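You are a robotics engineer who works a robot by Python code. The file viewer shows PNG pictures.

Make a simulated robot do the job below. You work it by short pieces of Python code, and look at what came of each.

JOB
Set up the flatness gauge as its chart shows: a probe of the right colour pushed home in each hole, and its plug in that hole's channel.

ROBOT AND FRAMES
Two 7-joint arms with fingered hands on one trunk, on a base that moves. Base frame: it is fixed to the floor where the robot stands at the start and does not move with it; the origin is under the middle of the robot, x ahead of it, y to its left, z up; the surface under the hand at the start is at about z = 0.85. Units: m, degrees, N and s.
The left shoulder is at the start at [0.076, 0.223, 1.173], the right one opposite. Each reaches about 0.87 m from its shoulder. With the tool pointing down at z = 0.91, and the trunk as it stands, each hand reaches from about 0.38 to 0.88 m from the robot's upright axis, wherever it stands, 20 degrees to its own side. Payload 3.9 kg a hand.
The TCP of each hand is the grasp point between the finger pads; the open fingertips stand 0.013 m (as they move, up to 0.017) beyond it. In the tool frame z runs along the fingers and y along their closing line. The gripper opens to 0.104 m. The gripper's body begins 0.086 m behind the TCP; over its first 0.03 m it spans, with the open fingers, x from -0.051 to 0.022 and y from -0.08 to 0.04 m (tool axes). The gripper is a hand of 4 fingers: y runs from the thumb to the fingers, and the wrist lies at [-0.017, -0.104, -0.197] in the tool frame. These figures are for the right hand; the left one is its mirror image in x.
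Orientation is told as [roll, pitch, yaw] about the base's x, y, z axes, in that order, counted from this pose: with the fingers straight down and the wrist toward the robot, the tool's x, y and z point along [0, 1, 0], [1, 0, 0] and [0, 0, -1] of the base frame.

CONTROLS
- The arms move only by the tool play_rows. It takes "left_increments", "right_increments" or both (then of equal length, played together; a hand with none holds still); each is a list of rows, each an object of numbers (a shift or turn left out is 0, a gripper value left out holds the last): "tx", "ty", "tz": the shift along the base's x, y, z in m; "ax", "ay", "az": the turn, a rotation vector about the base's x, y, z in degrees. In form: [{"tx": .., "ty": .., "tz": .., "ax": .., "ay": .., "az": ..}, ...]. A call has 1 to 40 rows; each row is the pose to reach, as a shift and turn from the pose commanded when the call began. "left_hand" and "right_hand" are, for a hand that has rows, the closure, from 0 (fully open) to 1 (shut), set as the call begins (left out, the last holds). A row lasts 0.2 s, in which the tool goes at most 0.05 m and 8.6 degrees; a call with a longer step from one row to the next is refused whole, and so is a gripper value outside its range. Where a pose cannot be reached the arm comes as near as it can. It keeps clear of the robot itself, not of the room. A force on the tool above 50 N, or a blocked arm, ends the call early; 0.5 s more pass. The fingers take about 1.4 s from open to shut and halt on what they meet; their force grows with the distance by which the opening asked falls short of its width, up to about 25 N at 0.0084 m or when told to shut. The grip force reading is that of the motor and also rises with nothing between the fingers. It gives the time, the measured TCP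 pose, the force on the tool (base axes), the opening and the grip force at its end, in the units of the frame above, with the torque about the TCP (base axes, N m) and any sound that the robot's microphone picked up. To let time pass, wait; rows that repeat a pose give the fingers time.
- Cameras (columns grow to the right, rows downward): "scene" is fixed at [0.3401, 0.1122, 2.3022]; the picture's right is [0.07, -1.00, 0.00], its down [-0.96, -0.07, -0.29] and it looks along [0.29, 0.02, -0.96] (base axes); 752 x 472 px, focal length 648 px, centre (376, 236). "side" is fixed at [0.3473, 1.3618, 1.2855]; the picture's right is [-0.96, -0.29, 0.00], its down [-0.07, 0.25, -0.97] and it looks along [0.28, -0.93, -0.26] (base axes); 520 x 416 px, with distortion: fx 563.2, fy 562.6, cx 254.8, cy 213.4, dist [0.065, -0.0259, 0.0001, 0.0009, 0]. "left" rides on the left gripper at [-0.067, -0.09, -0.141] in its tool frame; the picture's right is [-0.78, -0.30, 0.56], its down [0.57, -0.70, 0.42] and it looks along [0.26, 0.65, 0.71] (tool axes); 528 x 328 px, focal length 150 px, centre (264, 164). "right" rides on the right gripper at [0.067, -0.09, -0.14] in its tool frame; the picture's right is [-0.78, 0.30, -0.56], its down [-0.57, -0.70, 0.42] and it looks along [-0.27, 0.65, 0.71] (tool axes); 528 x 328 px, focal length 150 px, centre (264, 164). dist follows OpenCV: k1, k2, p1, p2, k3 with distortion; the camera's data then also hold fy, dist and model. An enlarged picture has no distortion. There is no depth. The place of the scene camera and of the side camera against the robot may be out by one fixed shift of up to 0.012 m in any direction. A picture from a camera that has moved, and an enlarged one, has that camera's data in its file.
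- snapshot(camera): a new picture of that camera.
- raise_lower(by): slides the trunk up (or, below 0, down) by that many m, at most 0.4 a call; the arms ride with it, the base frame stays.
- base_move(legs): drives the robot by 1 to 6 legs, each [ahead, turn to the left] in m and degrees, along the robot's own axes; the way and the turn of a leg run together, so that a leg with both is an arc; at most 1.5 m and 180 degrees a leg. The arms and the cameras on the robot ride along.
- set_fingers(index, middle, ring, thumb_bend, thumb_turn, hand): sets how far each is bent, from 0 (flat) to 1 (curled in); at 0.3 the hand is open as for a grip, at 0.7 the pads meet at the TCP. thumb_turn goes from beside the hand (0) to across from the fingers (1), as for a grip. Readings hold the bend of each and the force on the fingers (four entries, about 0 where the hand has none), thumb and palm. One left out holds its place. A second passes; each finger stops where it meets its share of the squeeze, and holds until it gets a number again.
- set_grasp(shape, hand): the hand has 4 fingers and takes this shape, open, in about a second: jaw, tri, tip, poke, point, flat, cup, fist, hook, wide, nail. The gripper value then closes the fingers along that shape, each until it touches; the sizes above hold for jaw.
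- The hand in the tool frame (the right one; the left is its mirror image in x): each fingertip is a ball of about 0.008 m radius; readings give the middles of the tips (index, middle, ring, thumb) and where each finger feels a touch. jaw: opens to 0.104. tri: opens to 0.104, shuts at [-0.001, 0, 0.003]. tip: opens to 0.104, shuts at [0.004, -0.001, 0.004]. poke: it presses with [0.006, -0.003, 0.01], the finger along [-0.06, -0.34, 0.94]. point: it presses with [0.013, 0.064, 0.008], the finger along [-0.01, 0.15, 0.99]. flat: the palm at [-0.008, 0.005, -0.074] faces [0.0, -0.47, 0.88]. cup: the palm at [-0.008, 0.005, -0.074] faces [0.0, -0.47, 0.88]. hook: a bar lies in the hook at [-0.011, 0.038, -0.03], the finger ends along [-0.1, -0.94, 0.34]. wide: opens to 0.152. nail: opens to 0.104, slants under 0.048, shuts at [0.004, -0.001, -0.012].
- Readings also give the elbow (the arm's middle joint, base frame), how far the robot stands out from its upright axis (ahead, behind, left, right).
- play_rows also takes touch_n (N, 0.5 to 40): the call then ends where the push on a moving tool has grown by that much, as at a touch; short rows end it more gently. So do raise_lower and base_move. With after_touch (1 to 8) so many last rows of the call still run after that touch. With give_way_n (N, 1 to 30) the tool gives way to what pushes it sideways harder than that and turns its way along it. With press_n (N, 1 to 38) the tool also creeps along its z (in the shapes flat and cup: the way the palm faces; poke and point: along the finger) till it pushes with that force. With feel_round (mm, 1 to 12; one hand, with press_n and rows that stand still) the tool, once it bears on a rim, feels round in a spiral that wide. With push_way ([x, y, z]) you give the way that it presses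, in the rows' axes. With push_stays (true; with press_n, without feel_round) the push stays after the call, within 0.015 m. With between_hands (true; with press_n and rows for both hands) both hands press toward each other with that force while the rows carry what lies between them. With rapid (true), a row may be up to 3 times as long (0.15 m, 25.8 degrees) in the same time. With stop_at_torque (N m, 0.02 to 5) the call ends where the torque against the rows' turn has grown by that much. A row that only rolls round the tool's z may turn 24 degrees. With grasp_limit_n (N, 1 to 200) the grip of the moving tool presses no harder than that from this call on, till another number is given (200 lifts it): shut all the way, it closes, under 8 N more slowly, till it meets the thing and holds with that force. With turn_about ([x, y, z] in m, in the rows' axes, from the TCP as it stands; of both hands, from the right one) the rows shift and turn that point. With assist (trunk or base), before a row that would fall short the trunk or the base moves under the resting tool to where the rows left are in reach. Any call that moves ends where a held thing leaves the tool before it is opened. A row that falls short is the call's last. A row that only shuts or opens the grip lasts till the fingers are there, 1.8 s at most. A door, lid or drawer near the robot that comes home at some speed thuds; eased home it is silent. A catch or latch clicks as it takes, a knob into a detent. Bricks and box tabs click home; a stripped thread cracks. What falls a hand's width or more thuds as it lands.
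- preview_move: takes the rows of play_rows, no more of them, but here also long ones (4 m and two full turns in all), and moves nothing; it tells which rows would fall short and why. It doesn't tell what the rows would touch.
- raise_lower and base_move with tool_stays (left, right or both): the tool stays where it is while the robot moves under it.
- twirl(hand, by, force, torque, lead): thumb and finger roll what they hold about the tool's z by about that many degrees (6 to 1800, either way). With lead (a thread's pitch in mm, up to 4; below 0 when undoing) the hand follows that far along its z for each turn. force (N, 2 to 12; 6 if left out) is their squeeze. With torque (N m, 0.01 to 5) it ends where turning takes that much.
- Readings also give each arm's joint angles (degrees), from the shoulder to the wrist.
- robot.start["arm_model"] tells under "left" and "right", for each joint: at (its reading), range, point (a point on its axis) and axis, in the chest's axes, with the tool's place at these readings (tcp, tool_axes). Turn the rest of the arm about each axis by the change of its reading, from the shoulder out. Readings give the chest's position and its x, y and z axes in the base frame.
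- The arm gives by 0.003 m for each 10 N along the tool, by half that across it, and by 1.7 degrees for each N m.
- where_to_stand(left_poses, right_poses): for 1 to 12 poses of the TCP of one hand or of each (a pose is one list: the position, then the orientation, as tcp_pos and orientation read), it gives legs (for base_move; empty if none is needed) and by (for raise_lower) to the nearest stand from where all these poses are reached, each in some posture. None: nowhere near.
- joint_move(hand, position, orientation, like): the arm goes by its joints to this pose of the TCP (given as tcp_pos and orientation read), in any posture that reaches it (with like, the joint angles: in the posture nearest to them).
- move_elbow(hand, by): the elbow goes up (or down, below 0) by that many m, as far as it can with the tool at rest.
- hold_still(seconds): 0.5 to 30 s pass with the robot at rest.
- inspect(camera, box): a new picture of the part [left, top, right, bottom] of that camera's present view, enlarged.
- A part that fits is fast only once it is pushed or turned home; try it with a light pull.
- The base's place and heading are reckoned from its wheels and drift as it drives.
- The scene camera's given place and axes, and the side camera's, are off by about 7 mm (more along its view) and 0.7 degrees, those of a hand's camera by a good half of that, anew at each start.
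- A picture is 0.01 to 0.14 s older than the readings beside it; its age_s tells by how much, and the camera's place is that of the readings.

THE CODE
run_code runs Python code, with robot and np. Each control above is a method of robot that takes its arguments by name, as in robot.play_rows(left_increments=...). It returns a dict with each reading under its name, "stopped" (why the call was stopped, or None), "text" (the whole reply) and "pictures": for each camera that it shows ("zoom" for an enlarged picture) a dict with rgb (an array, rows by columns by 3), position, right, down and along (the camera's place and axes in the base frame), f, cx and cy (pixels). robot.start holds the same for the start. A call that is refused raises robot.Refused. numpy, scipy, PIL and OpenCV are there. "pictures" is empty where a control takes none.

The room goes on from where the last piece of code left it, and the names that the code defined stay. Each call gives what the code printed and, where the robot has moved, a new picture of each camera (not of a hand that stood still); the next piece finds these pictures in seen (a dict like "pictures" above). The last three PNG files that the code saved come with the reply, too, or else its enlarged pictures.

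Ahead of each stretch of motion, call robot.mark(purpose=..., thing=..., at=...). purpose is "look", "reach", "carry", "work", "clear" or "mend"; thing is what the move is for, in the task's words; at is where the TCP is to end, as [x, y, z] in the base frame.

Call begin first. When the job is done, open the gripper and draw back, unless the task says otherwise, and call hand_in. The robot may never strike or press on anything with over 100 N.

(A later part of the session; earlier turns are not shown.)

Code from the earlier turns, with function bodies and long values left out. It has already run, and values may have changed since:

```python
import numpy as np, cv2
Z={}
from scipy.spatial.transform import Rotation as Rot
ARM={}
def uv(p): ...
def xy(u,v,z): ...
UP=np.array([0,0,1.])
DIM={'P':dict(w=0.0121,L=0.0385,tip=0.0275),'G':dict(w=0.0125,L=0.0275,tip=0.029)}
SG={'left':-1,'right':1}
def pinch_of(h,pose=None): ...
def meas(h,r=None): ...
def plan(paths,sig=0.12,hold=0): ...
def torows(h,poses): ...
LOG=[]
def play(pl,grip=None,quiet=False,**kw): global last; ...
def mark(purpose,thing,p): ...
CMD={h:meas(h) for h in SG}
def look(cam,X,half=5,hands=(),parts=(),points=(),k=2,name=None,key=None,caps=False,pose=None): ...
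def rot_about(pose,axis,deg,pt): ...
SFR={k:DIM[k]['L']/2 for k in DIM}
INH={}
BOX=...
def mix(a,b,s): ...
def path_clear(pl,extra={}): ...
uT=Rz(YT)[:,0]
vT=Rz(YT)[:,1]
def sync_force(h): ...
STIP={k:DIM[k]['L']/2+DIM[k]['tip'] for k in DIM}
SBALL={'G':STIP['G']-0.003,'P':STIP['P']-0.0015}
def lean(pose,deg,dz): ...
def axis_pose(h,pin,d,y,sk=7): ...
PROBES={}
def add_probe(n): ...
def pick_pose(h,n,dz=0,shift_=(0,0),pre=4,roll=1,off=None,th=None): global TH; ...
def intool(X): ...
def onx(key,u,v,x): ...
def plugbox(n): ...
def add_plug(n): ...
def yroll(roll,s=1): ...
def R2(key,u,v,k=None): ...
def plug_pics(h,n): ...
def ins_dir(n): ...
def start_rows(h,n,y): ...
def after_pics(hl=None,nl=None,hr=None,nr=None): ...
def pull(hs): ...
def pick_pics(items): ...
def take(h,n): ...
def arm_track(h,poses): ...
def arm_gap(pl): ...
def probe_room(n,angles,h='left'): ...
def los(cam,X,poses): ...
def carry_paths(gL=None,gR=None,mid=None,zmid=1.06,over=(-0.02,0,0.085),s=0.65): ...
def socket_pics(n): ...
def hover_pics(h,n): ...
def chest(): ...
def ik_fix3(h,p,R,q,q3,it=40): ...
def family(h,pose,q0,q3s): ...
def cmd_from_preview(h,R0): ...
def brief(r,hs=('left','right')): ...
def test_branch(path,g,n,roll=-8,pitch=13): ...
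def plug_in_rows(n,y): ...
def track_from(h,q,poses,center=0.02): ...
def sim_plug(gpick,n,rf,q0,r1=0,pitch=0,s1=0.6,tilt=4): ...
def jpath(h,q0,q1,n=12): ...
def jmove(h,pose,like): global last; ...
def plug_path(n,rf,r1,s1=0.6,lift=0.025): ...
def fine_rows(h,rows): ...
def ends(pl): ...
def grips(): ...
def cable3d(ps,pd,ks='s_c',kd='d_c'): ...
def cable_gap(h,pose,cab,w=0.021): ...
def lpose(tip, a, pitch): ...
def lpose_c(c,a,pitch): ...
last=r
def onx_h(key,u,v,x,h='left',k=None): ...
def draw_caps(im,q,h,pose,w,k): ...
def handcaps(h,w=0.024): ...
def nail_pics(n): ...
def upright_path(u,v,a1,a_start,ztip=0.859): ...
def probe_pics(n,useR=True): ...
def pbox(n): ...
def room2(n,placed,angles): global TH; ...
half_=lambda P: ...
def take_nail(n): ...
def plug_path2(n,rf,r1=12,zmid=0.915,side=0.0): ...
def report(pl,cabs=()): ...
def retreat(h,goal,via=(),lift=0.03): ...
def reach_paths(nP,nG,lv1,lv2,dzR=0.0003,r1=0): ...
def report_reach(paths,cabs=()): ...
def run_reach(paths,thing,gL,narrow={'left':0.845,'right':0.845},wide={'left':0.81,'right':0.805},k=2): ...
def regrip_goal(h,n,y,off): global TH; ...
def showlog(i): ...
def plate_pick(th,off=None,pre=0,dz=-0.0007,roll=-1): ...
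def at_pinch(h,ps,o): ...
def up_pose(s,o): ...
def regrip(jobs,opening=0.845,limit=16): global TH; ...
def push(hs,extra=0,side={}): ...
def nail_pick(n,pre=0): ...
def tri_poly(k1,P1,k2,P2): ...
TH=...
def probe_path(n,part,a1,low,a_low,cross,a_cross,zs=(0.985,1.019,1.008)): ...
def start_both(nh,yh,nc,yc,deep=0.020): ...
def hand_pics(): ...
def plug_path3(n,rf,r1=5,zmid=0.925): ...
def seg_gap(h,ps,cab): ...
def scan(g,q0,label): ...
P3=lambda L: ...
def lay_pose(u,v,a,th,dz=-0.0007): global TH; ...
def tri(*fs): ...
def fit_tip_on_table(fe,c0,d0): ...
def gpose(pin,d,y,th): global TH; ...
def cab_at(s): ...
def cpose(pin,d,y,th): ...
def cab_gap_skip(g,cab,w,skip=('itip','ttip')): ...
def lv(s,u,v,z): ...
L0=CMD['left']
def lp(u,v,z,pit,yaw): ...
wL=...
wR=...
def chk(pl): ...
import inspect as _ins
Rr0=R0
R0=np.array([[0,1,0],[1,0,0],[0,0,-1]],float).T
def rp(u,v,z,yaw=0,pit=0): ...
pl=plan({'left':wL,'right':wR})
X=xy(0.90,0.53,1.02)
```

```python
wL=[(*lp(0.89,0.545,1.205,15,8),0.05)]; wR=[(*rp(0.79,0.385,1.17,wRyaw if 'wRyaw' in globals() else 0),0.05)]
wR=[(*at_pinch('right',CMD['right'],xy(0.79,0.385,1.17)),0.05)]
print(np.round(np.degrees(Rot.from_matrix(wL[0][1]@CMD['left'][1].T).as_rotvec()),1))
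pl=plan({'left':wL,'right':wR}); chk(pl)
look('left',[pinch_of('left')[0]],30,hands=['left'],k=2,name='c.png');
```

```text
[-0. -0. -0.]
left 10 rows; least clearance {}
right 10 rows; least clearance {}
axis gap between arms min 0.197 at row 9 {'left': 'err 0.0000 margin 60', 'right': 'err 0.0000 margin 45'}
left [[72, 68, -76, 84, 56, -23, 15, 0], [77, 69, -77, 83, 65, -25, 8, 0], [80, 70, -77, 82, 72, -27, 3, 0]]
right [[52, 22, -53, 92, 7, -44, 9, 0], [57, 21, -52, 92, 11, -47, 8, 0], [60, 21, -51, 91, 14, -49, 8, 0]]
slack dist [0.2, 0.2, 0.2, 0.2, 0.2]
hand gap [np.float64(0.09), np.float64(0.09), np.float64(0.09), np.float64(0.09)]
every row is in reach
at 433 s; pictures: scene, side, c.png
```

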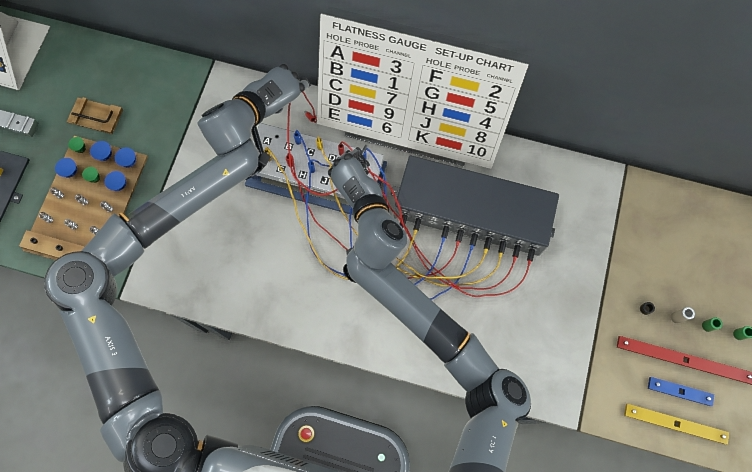

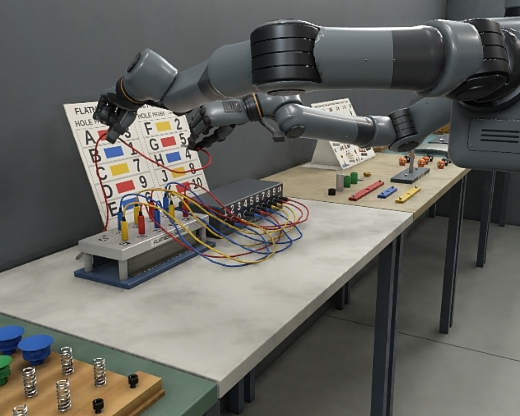

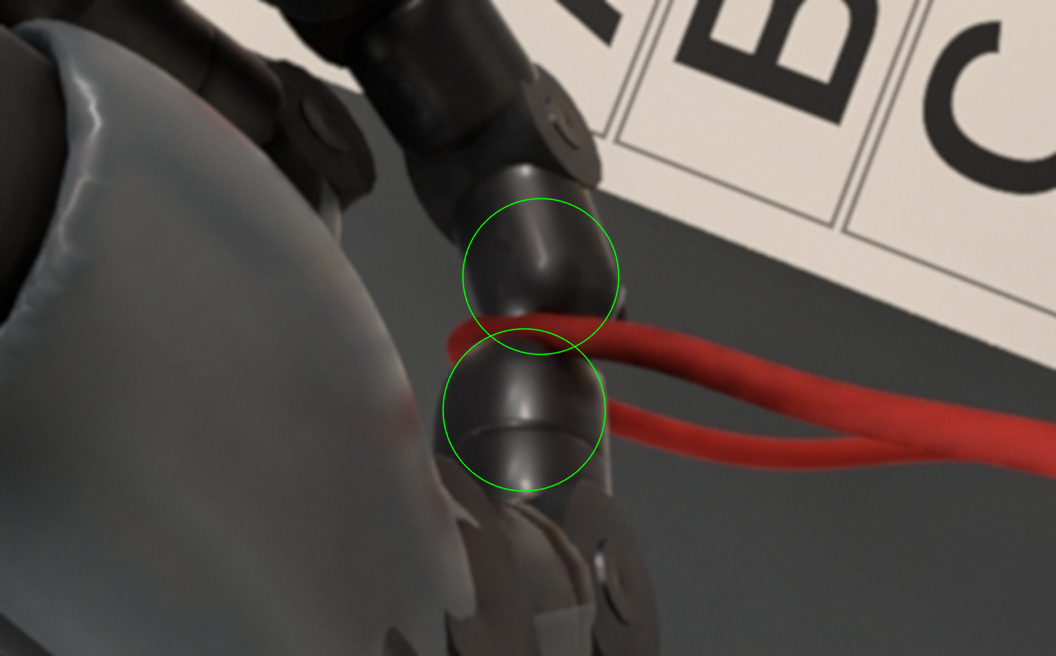

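```python
mark('mend','red probe for hole A, lifted by its cable',pl['left'][-1][0])
r=play(pl); grips()
X=xy(0.90,0.53,1.03)
look('side',X,190,k=2,name='a.png',key='sA'); look('scene',xy(0.91,0.53,0.95),70,k=1,name='b.png')
look('left',[pinch_of('left')[0]],30,hands=['left'],k=1,name='c.png');
```

```text
t 435.3 | stop: stopped in row 10 (right hand): the held thing left the tool; the commanded | ['heard: thud']
  left pinch [0.8894 0.5457 1.2045] err [0. 0. 0.] 0.0° F [ 0.1 -0.3 -0.9] w 0.0 ff [0.  0.  0.1 0.1] q [ 79  70 -76  82  72 -28   2]
  right pinch [0.7918 0.3853 1.1691] err [0. 0. 0.] 0.0° F [-0.2 -0.5  0.5] w 0.0 ff [0. 0. 0. 0.] q [ 60  21 -52  91  13 -48   8]
at 439 s; pictures: scene, right, left, side, a.png, b.png, c.png
```

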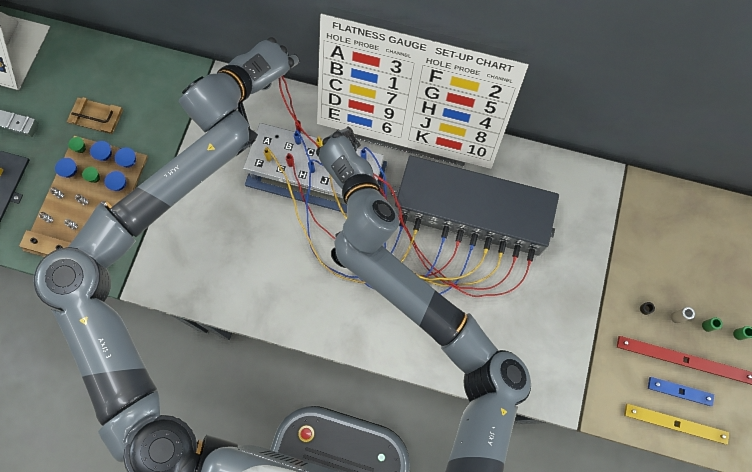

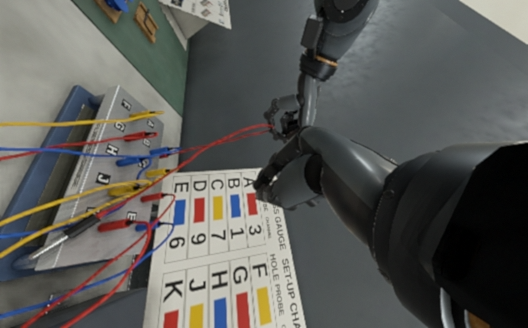

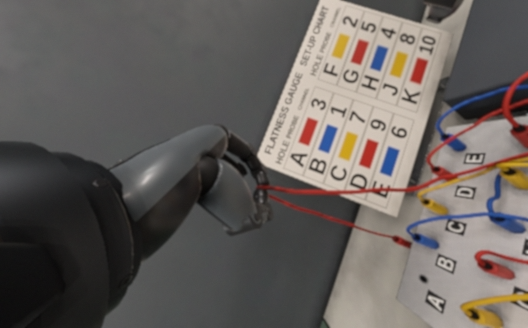

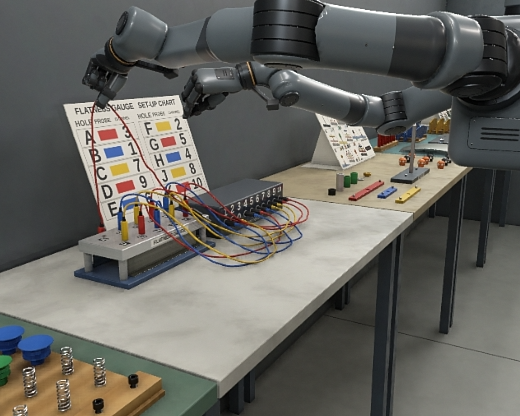

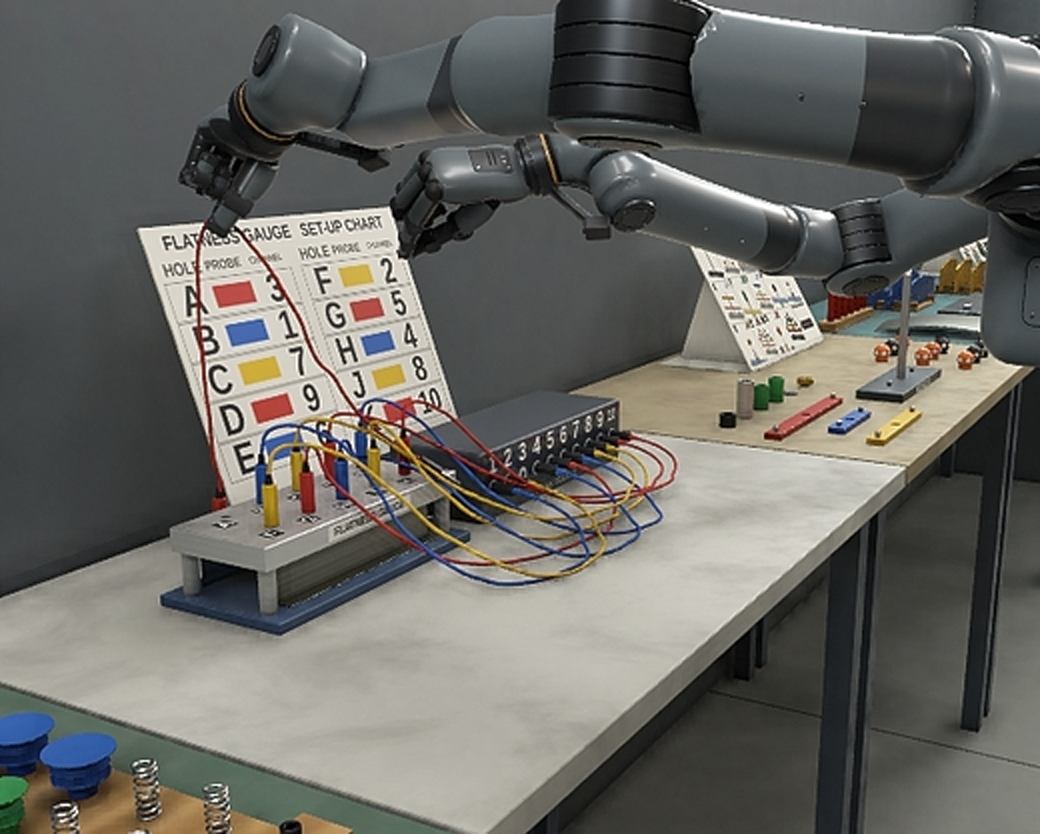

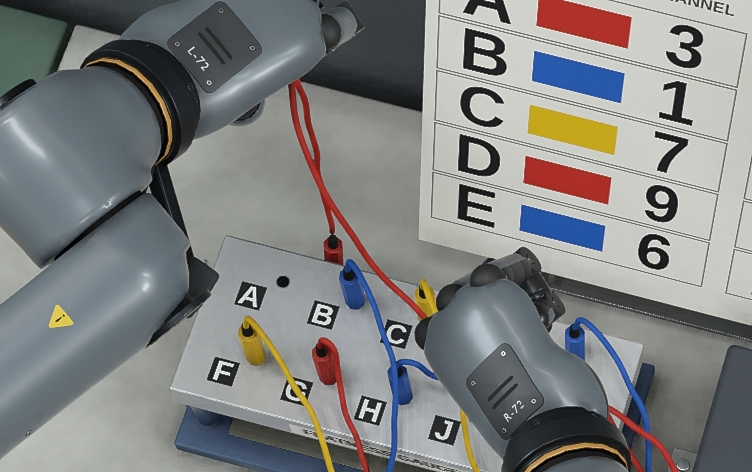

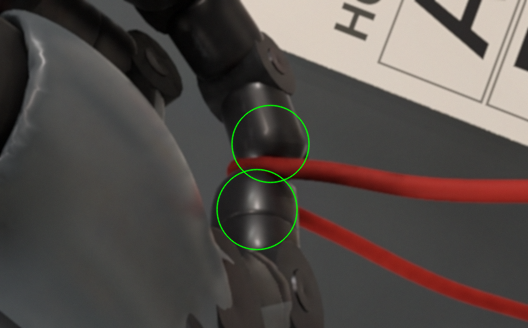

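```python
print(last['text'][:1500])
for h in SG: CMD[h]=cmd_from_preview(h,CMD[h][1]); print(h,np.round((meas(h)[0]-CMD[h][0])*1000,1))
X=xy(0.80,0.38,0.95)
look('side',X,45,k=2,name='a.png',key='s1'); look('right',xy(0.79,0.37,0.95),75,k=2,name='b.png',key='r1'); look('left',xy(0.82,0.40,0.95),80,k=2,name='c.png',key='l1');
```

```text
time_s: 435.3
left_tcp_pos: [0.9972, 0.3387, 1.1958]
left_orientation: [25.4, -20.3, -52.3]
left_wrist_force: [0.0, -0.3, -0.9]
left_wrist_torque: [-0.02, 0.01, 0.02]
left_grip_width: 0.0
left_finger_force: 12.3
left_shape: nail
left_bend: [0.76, 1.0, 1.0, 0.53, 1.0]
left_finger forces: [0.0, 0.0, 0.1, 0.0, 0.1, 0.0]
left_fingertips: [[-0.0074, 0.0036, -0.0122], [0.0112, -0.0033, -0.0578], [0.0303, -0.0048, -0.0638], [-0.0001, -0.0085, -0.0131]]
left_joint angles: [79.4, 69.6, -75.7, 82.0, 72.5, -27.5, 1.9]
left_elbow: [0.5324, 0.5951, 1.3252]
right_tcp_pos: [0.8564, 0.1997, 1.1744]
right_orientation: [-42.8, -23.0, 54.5]
right_wrist_force: [-0.3, -0.4, 0.5]
right_wrist_torque: [0.0, 0.0, 0.02]
right_grip_width: 0.0
right_finger_force: 4.7
right_shape: tip
right_bend: [0.7, 0.93, 0.95, 0.7, 1.0]
right_finger forces: [0.0, 0.0, 0.0, 0.1, 0.0, 0.0]
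right_fingertips: [[0.007, 0.0065, 0.0038], [-0.0111, -0.0034, -0.0461], [-0.0298, -0.0062, -0.0533], [-0.0001, -0.0072, 0.003]]
right_joint angles: [59.8, 20.9, -51.9, 91.0, 13.3, -48.3, 8.3]
right_elbow: [0.4314, -0.0864, 1.1624]
left joints allow a turn about the tool's z of: [0.0, 0.0]
right joints allow a turn about the tool's z of: [80.0, -120.0]
trunk travel left (down, up): [-0.727, 0.213]
robot x, y, heading: [0.154, 0.2457, -13.6]
stands out: [0.822, 0.237, 0.5, 0.323]
chest position: [0.1514, 0.2447, 1.2751]
chest axes: [[0.971, -0.2389, -0.0003], [0.2389, 0.971, -0.0002], [0.0003, 0.0001, 1.0]]
heard: thud
stopped in row 
left [[0.5, 0.0, 0.3], [0.3, -0.4, -0.4], [-0.5, 0.0, 0.1], [-0.4, 0.4, 0.0]]
left [-0.2  0.3 -1.2]
right [[1.9, -3.7, -5.7], [-3.7, 2.0, 3.6], [-3.6, 1.5, 3.4], [5.4, 0.2, -1.3]]
right [ 4.5 -1.1 -4.8]
at 450 s; pictures: scene, side, a.png, b.png, c.png
```

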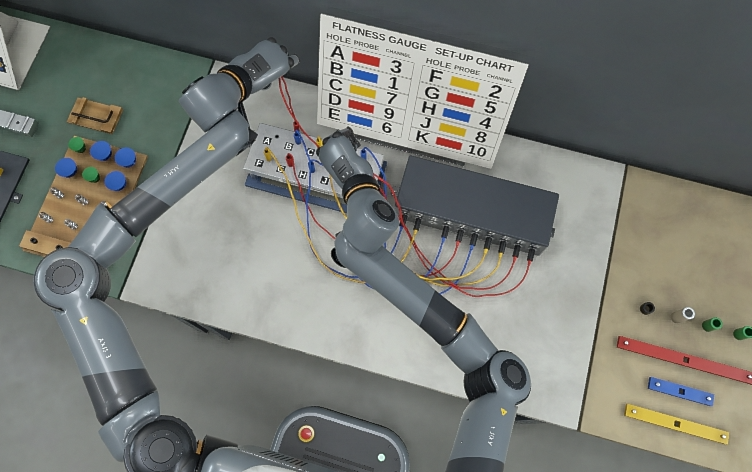

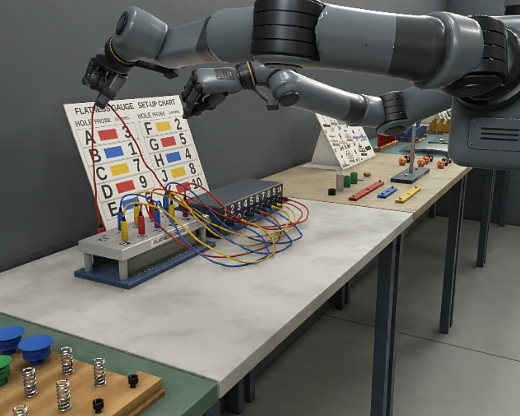

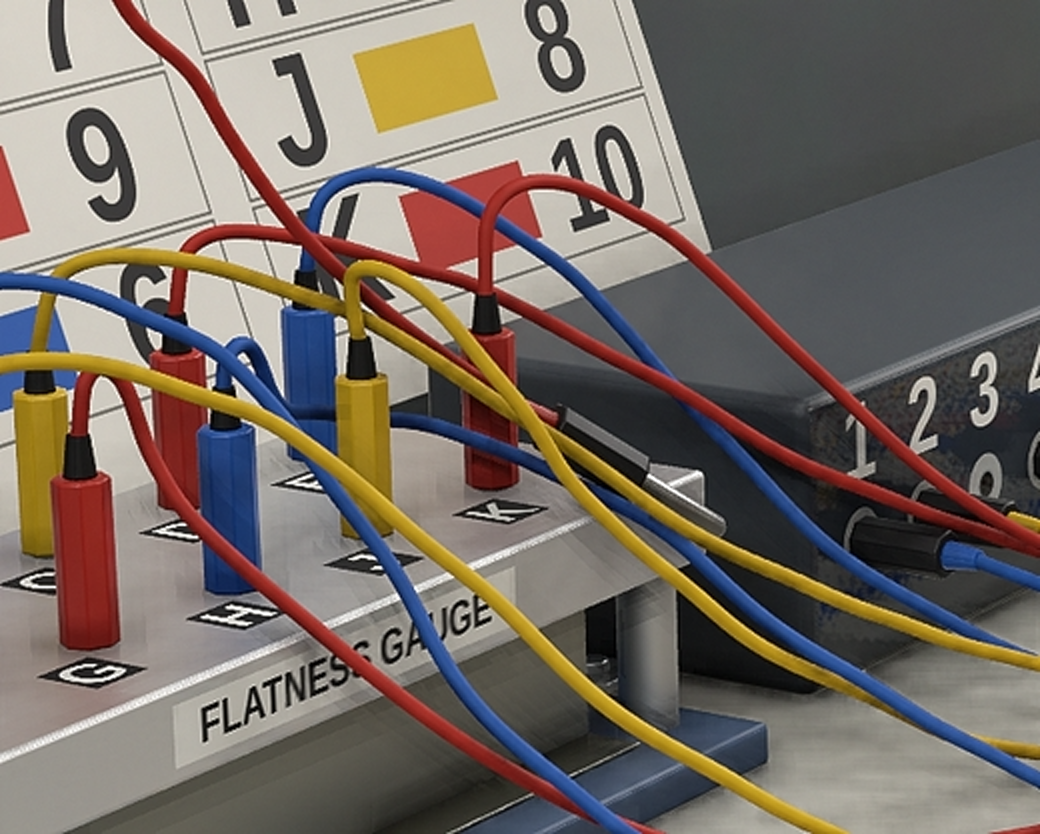

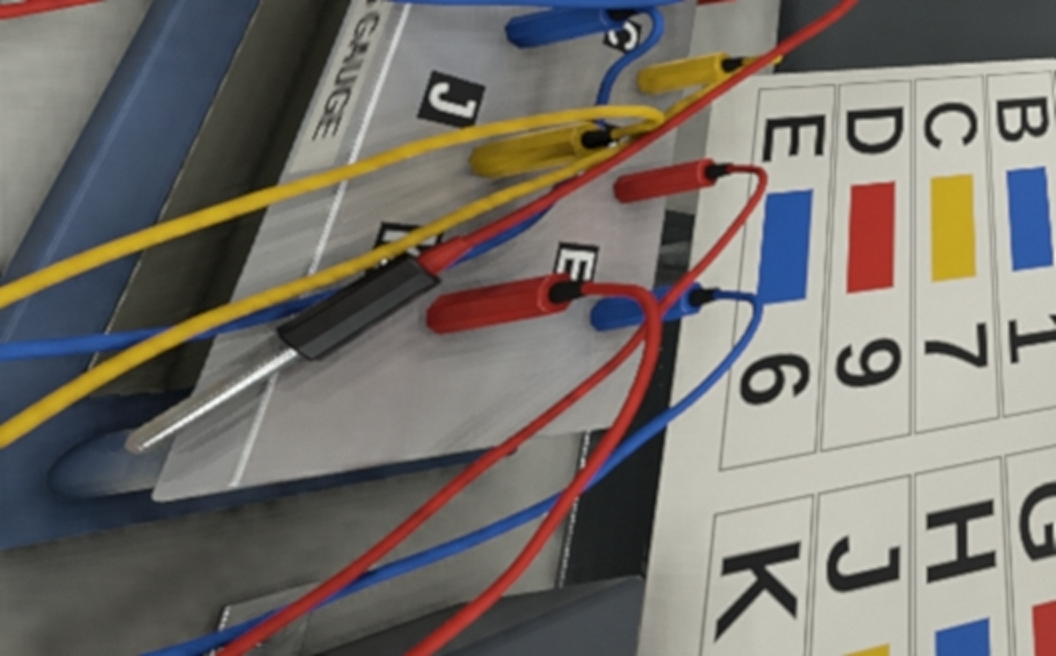

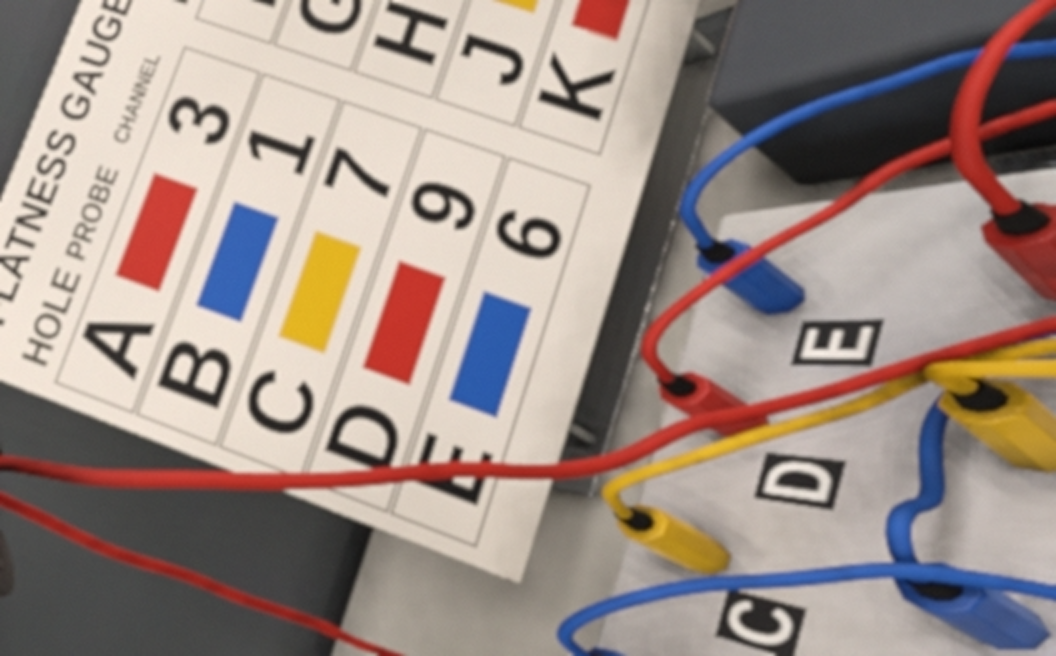

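```python
print(DIM,STIP,SBALL,SFR,TH); print({k:np.round(v,3).tolist() for k,v in BOX.items()}); print(list(PROBES))
INH_old=INH.pop('right')
Xp=xy(0.905,0.55,0.93)
look('side',Xp,25,k=1,name='a.png',key='s2'); look('scene',Xp,25,k=1,name='b.png',key='d2'); look('left',Xp,25,k=1,name='c.png',key='l2')
for k_ in ('s2','d2','l2'): Z[k_]['k']=1
```

```text
{'P': {'w': 0.0121, 'L': 0.0385, 'tip': 0.029}, 'G': {'w': 0.0125, 'L': 0.0275, 'tip': 0.029}} {'P': 0.04825, 'G': 0.04275} {'G': 0.03975, 'P': 0.04675} {'P': 0.01925, 'G': 0.01375} 45
{'plate': [[0.773, 0.336, 0.906], [0.891, 0.636, 0.93]], 'gbase': [[0.758, 0.326, 0.84], [0.903, 0.641, 0.86]], 'under': [[0.775, 0.341, 0.85], [0.888, 0.633, 0.909]], 'box': [[0.778, -0.065, 0.84], [0.916, 0.281, 0.933]], 'table': [[0.426, -0.299, 0.7], [1.056, 0.901, 0.85]], 'chart0': [[0.935, 0.091, 0.907], [0.949, 0.511, 0.93]], 'chart1': [[0.94, 0.091, 0.93], [0.958, 0.511, 0.96]], 'chart2': [[0.947, 0.091, 0.96], [0.967, 0.511, 0.99]], 'chart3': [[0.953, 0.091, 0.99], [0.979, 0.511, 1.03]], 'chart4': [[0.962, 0.091, 1.03], [0.994, 0.511, 1.08]], 'chart5': [[0.973, 0.091, 1.08], [1.03, 0.511, 1.2]], 'wall': [[1.056, -0.5, 0.7], [1.2, 1.2, 2.0]]}
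['prG', 'pl5', 'rl5', 'prE', 'pl6', 'rl6', 'prJ', 'prK', 'pl8', 'rl8', 'pl10', 'rl10', 'pl9', 'rl9', 'prD', 'prH', 'pl4', 'rl4', 'prC', 'pl7', 'rl7', 'prF', 'pl2', 'rl2', 'prB', 'pl1', 'rl1']
at 455 s; pictures: a.png, b.png, c.png
```

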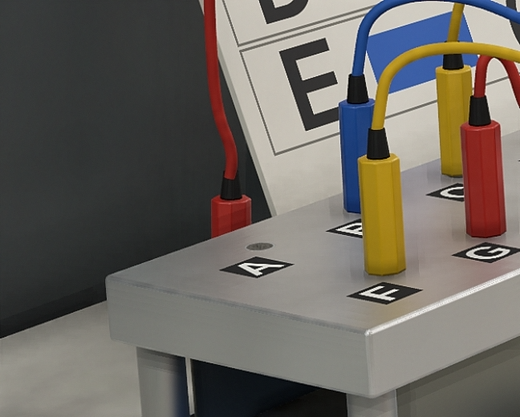

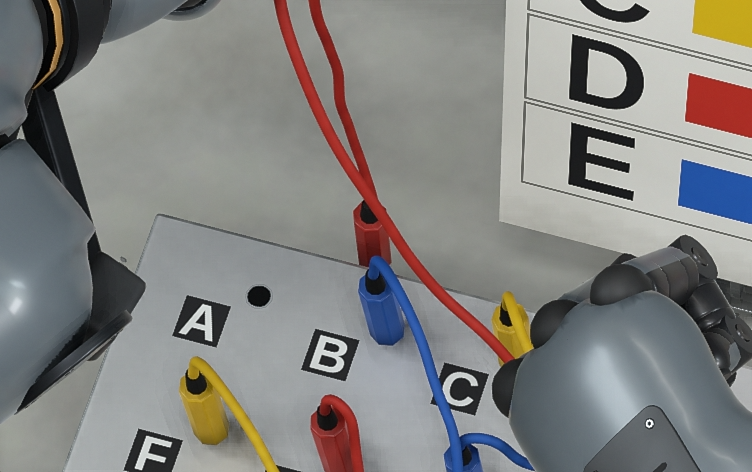

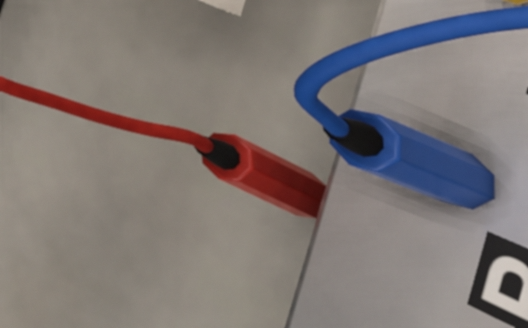

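```python
Xb,e=tri(('s2',231,178),('l2',205,148)); print('boot top',np.round(uv(Xb),4),e)
Xr,e=tri(('s2',231,199),('l2',226,158),('d2',368,216)); print('rear',np.round(uv(Xr),4),e)
print('pinch',np.round(uv(pinch_of('left',meas('left'))[0]),4))
X=xy(0.78,0.39,0.95)
look('side',X,45,k=2,name='a.png',key='s1'); look('right',xy(0.79,0.37,0.95),75,k=2,name='b.png',key='r1'); look('side',xy(0.88,0.5,1.07),150,k=2,name='c.png',key='s3');
```

```text
boot top [0.9136 0.5523 0.9406] [np.float64(0.0), np.float64(0.0)]
rear [0.9121 0.5537 0.9332] [np.float64(0.6), np.float64(0.9), np.float64(0.8)]
pinch [0.8894 0.5457 1.2045]
at 455 s; pictures: a.png, b.png, c.png
```

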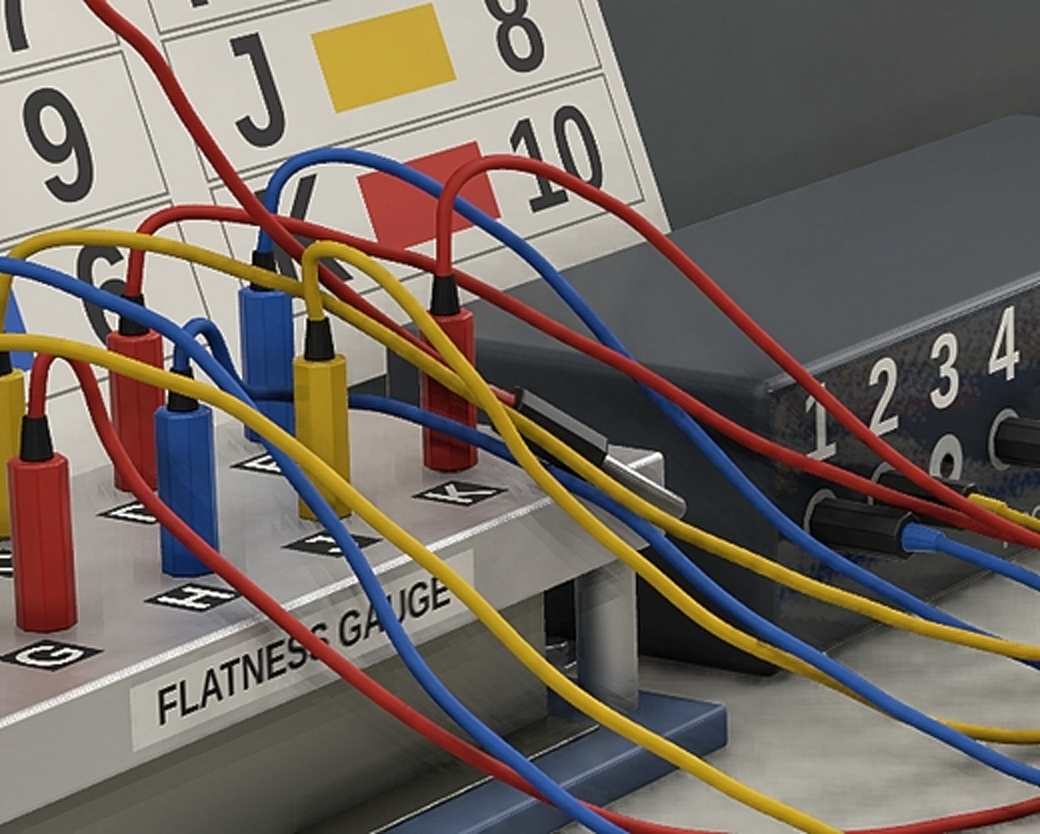

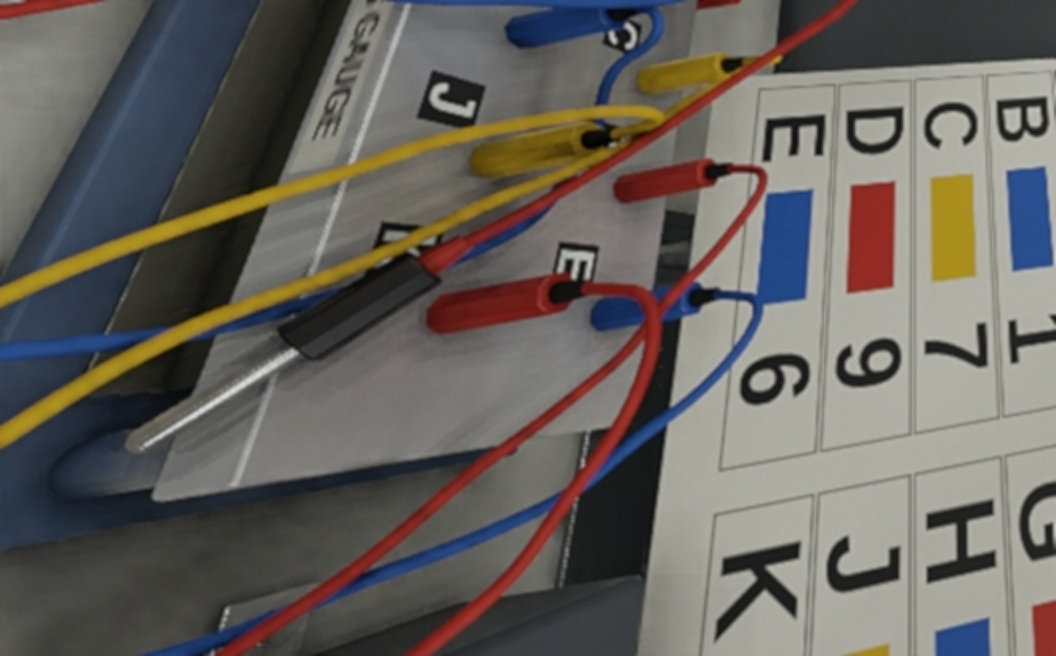

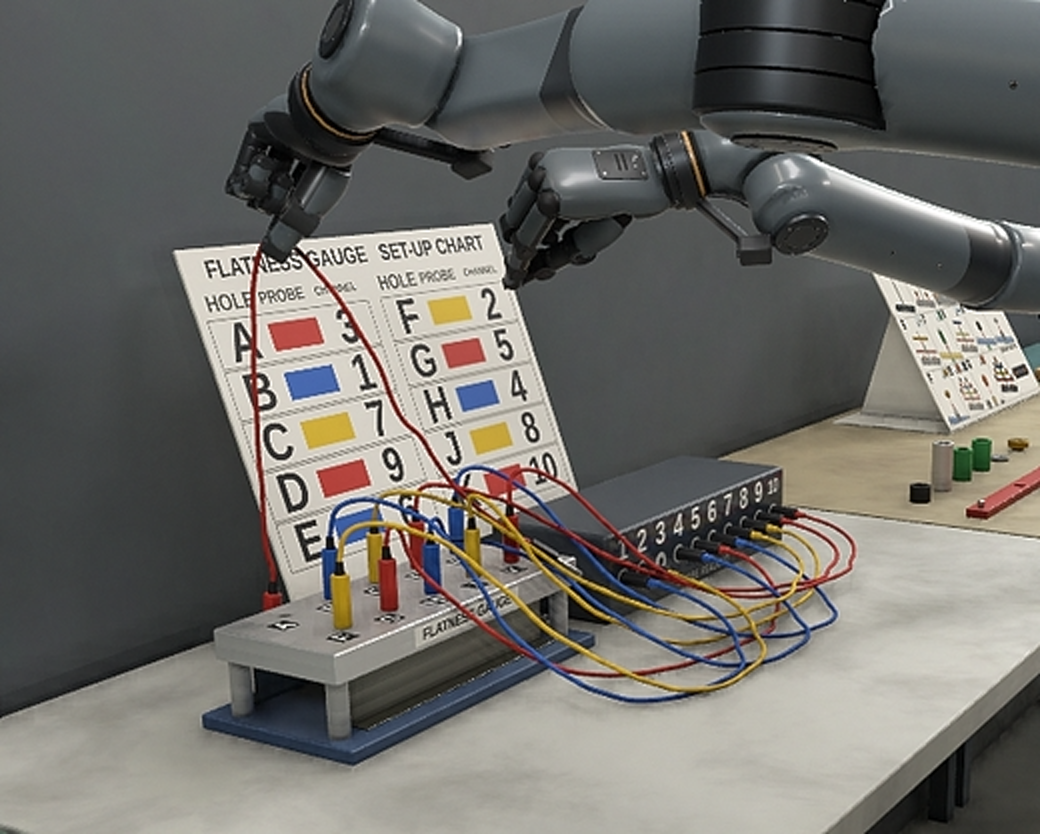

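```python
Pr,e1=tri(('s1',517,400),('r1',425,268)); Pt,e2=tri(('s1',682,508),('r1',130,447))
print(np.round(uv(Pr),4),e1,np.round(uv(Pt),4),e2,np.linalg.norm(Pt-Pr),np.round(uv((Pt-Pr)/np.linalg.norm(Pt-Pr)),2))
print('dist pinch-rear',np.linalg.norm(Pr-pinch_of('left')[0]))
print(np.round(np.degrees(ARM['right']['lim'])))
def azv(a): return uT*np.cos(np.radians(a))+vT*np.sin(np.radians(a))
q0=last['right_joint angles']
for P_ in [(0.78,0.42,1.05),(0.70,0.36,1.05),(0.66,0.30,1.05),(0.62,0.25,1.05)]:
  for ca in (-15,0,15,30,45,60):
    g=axis_pose('right',xy(*P_),-UP,azv(ca))
    path=[mix(CMD['right'],g,s) for s in np.linspace(0,1,30)]
    t=track_from('right',q0,path,0.0)[-1]; t2=track_from('right',q0,path,0.02)[-1]
    print(P_,ca,np.round(t).astype(int),np.round(t2).astype(int),'z',np.round(uv(g[1][:,2]),2))
```

```text
[0.7835 0.386  0.9542] [np.float64(0.6), np.float64(0.6)] [0.7593 0.3486 0.9197] [np.float64(0.1), np.float64(0.1)] 0.05639988686007983 [-0.43 -0.66 -0.61]
dist pinch-rear 0.31609977777920284
[[ -66.  170.]
 [ -23.  147.]
 [-147.  147.]
 [   2.  144.]
 [-164.  164.]
 [-115.  115.]
 [-172.  172.]]
(0.78, 0.42, 1.05) -15 [ 46 -14 -23  69  -2 -72  89   0] [ 59  11 -53  76  26 -67 114   0] z [ 0.14  0.67 -0.72]
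(0.78, 0.42, 1.05) 0 [ 50  -8 -23  69  16 -70  74   0] [ 62  15 -54  74  41 -59  96   0] z [-0.04  0.69 -0.72]
(0.78, 0.42, 1.05) 15 [ 56  -2 -24  62  36 -68  58   0] [ 67  16 -54  67  61 -54  73   0] z [-0.21  0.66 -0.72]
(0.78, 0.42, 1.05) 30 [ 67   0 -26  47  56 -66  37   0] [ 74  12 -53  50  82 -55  43   0] z [-0.38  0.58 -0.72]
(0.78, 0.42, 1.05) 45 [ 81   2 -45  27  91 -65  14  24] [ 81   2 -45  27  91 -65  14  24] z [-0.51  0.46 -0.72]
(0.78, 0.42, 1.05) 60 [ 85  -2 -40  17  92 -74  -3  68] [ 85  -1 -40  17  92 -74  -3  67] z [-0.61  0.31 -0.72]
(0.7, 0.36, 1.05) -15 [ 27 -11 -28  98  -6 -83  84   0] [ 41  18 -47 103  17 -79 112   0] z [ 0.14  0.67 -0.72]
(0.7, 0.36, 1.05) 0 [ 31  -3 -26  98  13 -82  73   0] [ 45  25 -48 102  34 -69  98   0] z [-0.04  0.69 -0.72]
(0.7, 0.36, 1.05) 15 [ 37   4 -25  94  31 -80  61   0] [ 51  30 -49  98  52 -62  81   0] z [-0.21  0.66 -0.72]
(0.7, 0.36, 1.05) 30 [ 44   9 -26  86  49 -79  47   0] [ 57  31 -50  89  71 -60  59   0] z [-0.38  0.58 -0.72]
(0.7, 0.36, 1.05) 45 [ 53  12 -28  75  66 -80  31   0] [ 63  27 -50  76  88 -64  36   0] z [-0.51  0.46 -0.72]
(0.7, 0.36, 1.05) 60 [ 64  11 -31  57  79 -83  13   0] [ 71  20 -50  58  99 -73  13   0] z [-0.61  0.31 -0.72]
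(0.66, 0.3, 1.05) -15 [ 18  -6 -28 113  -4 -88  80   0] [ 29  23 -41 117  15 -83 106   0] z [ 0.14  0.67 -0.72]
(0.66, 0.3, 1.05) 0 [ 22   2 -24 112  15 -87  70   0] [ 35  33 -42 116  34 -73  96   0] z [-0.04  0.69 -0.72]
(0.66, 0.3, 1.05) 15 [ 28  10 -23 109  34 -85  60   0] [ 41  39 -43 112  53 -64  80   0] z [-0.21  0.66 -0.72]
(0.66, 0.3, 1.05) 30 [ 35  17 -23 102  52 -84  48   0] [ 48  42 -46 104  72 -61  60   0] z [-0.38  0.58 -0.72]
(0.66, 0.3, 1.05) 45 [ 43  21 -25  92  68 -84  34   0] [ 55  40 -48  94  89 -64  38   0] z [-0.51  0.46 -0.72]
(0.66, 0.3, 1.05) 60 [ 52  21 -29  79  81 -87  19   0] [ 62  35 -50  80 101 -72  18   0] z [-0.61  0.31 -0.72]
(0.62, 0.25, 1.05) -15 [  9  -1 -27 125  -1 -91  77   0] [ 17  23 -35 128  13 -86  98   0] z [ 0.14  0.67 -0.72]
(0.62, 0.25, 1.05) 0 [ 14   7 -22 124  18 -90  68   0] [ 23  37 -35 127  34 -75  91   0] z [-0.04  0.69 -0.72]
(0.62, 0.25, 1.05) 15 [ 19  15 -19 120  38 -88  59   0] [ 31  47 -36 123  54 -66  78   0] z [-0.21  0.66 -0.72]
(0.62, 0.25, 1.05) 30 [ 26  23 -19 114  56 -87  48   0] [ 39  51 -40 116  74 -62  59   0] z [-0.38  0.58 -0.72]
(0.62, 0.25, 1.05) 45 [ 34  28 -22 105  71 -87  35   0] [ 48  50 -44 106  91 -64  39   0] z [-0.51  0.46 -0.72]
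(0.62, 0.25, 1.05) 60 [ 43  30 -26  94  84 -89  21   0] [ 55  46 -47  95 103 -71  20   0] z [-0.61  0.31 -0.72]
at 455 s; pictures: none, as the robot has not moved
```

```python
CA=15
Gexp=xy(0.762,0.40,1.053)
nA=azv(CA+90)
gR=axis_pose('right',Gexp-nA*0.065+UP*0.012,-UP,azv(CA))
wL=[(*lp(0.885,0.48,1.262,15,8),0.07),(*lp(0.877,0.44,1.315,15,8),0.06),(*lp(0.85,0.42,1.362,15,8),0.05),(*lp(0.79,0.41,1.38,15,8),0.04)]
m1=at_pinch('right',mix(CMD['right'],gR,0.35),xy(0.775,0.335,1.14))
wR=[(*m1,0.08,25),(*gR,0.08,25)]
pl=plan({'left':wL,'right':wR},sig=0.2)
def chk2(pl):
    path_clear(pl,PROBES); arm_gap(pl)
    for h in pl: print(h,np.round(track_from(h,last[h+'_joint angles'],fine_rows(h,pl[h]),0.0)[::-16][::-1]).astype(int).tolist())
    print(robot.preview_move(**{h+'_increments':torows(h,pl[h]) for h in pl})['text'].split('\n')[0])
chk2(pl)
def pts_(h,ps,w=0.03): return [(ps[0]+(a+np.linspace(0,1,4)[:,None]*(b-a))@ps[1].T,r) for n,a,b,r in handcaps(h,w)]
out=[]
for a,b in zip(pl['left'],pl['right']):
    o=pinch_of('left',a)[0]-uT*0.02; L=o+np.linspace(0,1,30)[:,None]*(Pr-o)
    out.append(round(float(min(np.linalg.norm(L[:,None]-Y[None],axis=2).min()-r for Y,r in pts_('right',b))),3))
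print('strand to right hand',out)
print('lowest',[(n,round(float(min((gR[0]+gR[1]@a)[2],(gR[0]+gR[1]@b)[2])-r),3)) for n,a,b,r in handcaps('right',0.03)])
print([ (l[1].get('right_grip_width')) for l in LOG[-60:]])
```

```text
left 30 rows; least clearance {}
right 30 rows; least clearance {}
axis gap between arms min 0.196 at row 3 {'left': 'err 0.0000 margin 43', 'right': 'err 0.0000 margin 44'}
left [[83, 67, -75, 84, 68, -32, 8, 0], [91, 63, -73, 84, 68, -42, 12, 0], [96, 66, -71, 91, 69, -49, 16, 0], [97, 72, -70, 102, 68, -53, 22, 0]]
right [[57, 20, -47, 93, 18, -55, 15, 0], [53, 17, -37, 91, 27, -66, 29, 0], [52, 11, -29, 82, 36, -72, 45, 0], [51, 8, -22, 75, 42, -74, 55, 0]]
every row is in reach
strand to right hand [0.102, 0.1, 0.096, 0.092, 0.087, 0.083, 0.079, 0.076, 0.074, 0.073, 0.071, 0.067, 0.063, 0.058, 0.054, 0.051, 0.049, 0.046, 0.045, 0.044, 0.044, 0.044, 0.044, 0.045, 0.045, 0.046, 0.047, 0.047, 0.048, 0.048]
lowest [('idx', 1.077), ('idx', 1.063), ('itip', 1.054), ('idip', 1.061), ('itip', 1.054), ('mr', 1.062), ('mr', 1.062), ('mr', 1.073), ('mr', 1.053), ('mr', 1.053), ('mr', 1.066), ('thumb', 1.096), ('thumb', 1.076), ('ttip', 1.061), ('tip_ip', 1.074), ('ttip', 1.063), ('palm', 1.111), ('palm', 1.098), ('palm', 1.084), ('wrist', 1.122), ('cam', 1.211)]
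[0.0088, 0.0083, 0.0065, 0.013, 0.0057, 0.0052, 0.0039, 0.0039, 0.0149, 0.0177, 0.0093, 0.0104, 0.0104, 0.0104, 0.018, 0.01, 0.0105, 0.0113, 0.0113, 0.0113, 0.0098, 0.0098, 0.0111, 0.011, 0.0114, 0.0104, 0.0167, 0.0208, 0.007, 0.0086, 0.008, 0.0163, 0.0082, 0.0061, 0.0059, 0.0169, 0.0205, 0.0076, 0.0071, 0.0082, 0.0082, 0.0082, 0.0082, 0.0082, 0.007, 0.0066, 0.0162, 0.0205, 0.0205, 0.0085, 0.0082, 0.0088, 0.0088, 0.0088, 0.0076, 0.0067, 0.0067, 0.0067, 0.01, 0.0]
at 455 s; pictures: scene, side
```

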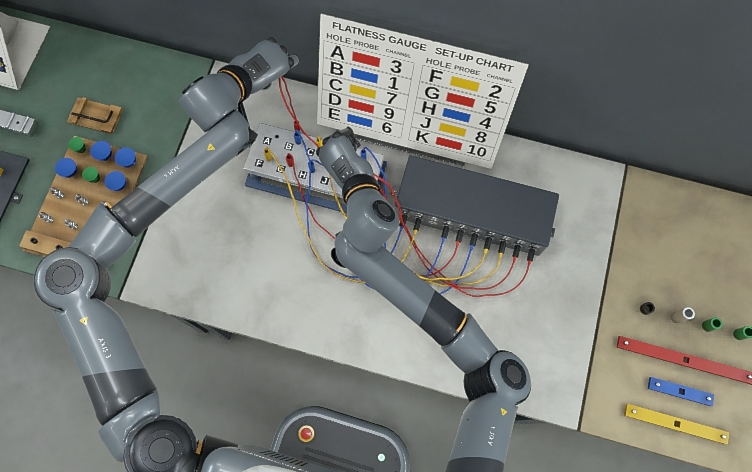

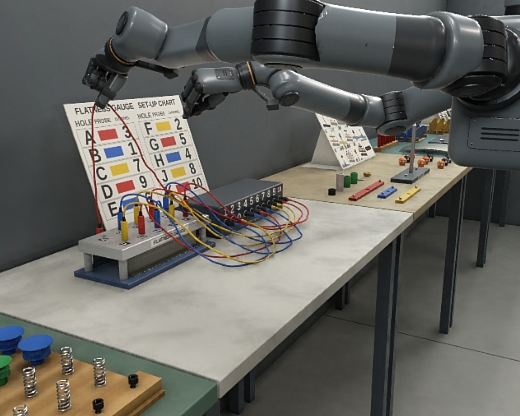

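```python
plX=pl
mark('mend','red plug for channel 3, lifted by its cable to be taken again',pl['right'][-1][0])
r=play({h:plX[h][:14] for h in plX},{'right':0.72})
look('side',xy(0.85,0.43,1.12),190,k=2,name='c.png',key='s3'); look('side',xy(0.82,0.42,0.99),50,k=2,name='a.png',key='s1');
```

```text
t 458.8 | stop: - | []
  left pinch [0.8758 0.4402 1.3138] err [ 0.  -1.2 -0.8] 0.4° F [-1.1 -0.1 -0.8] w 0.0 ff [0.1 0.1 0.  0. ] q [ 91  63 -73  84  68 -42  12]
  right pinch [0.7795 0.3353 1.123 ] err [ 4.2 -0.2 -4.3] 0.0° F [0.5 0.1 0.7] w 0.024 ff [0. 0. 0. 0.] q [ 53  17 -37  90  28 -65  29]
at 461 s; pictures: scene, right, left, side, c.png, a.png
```

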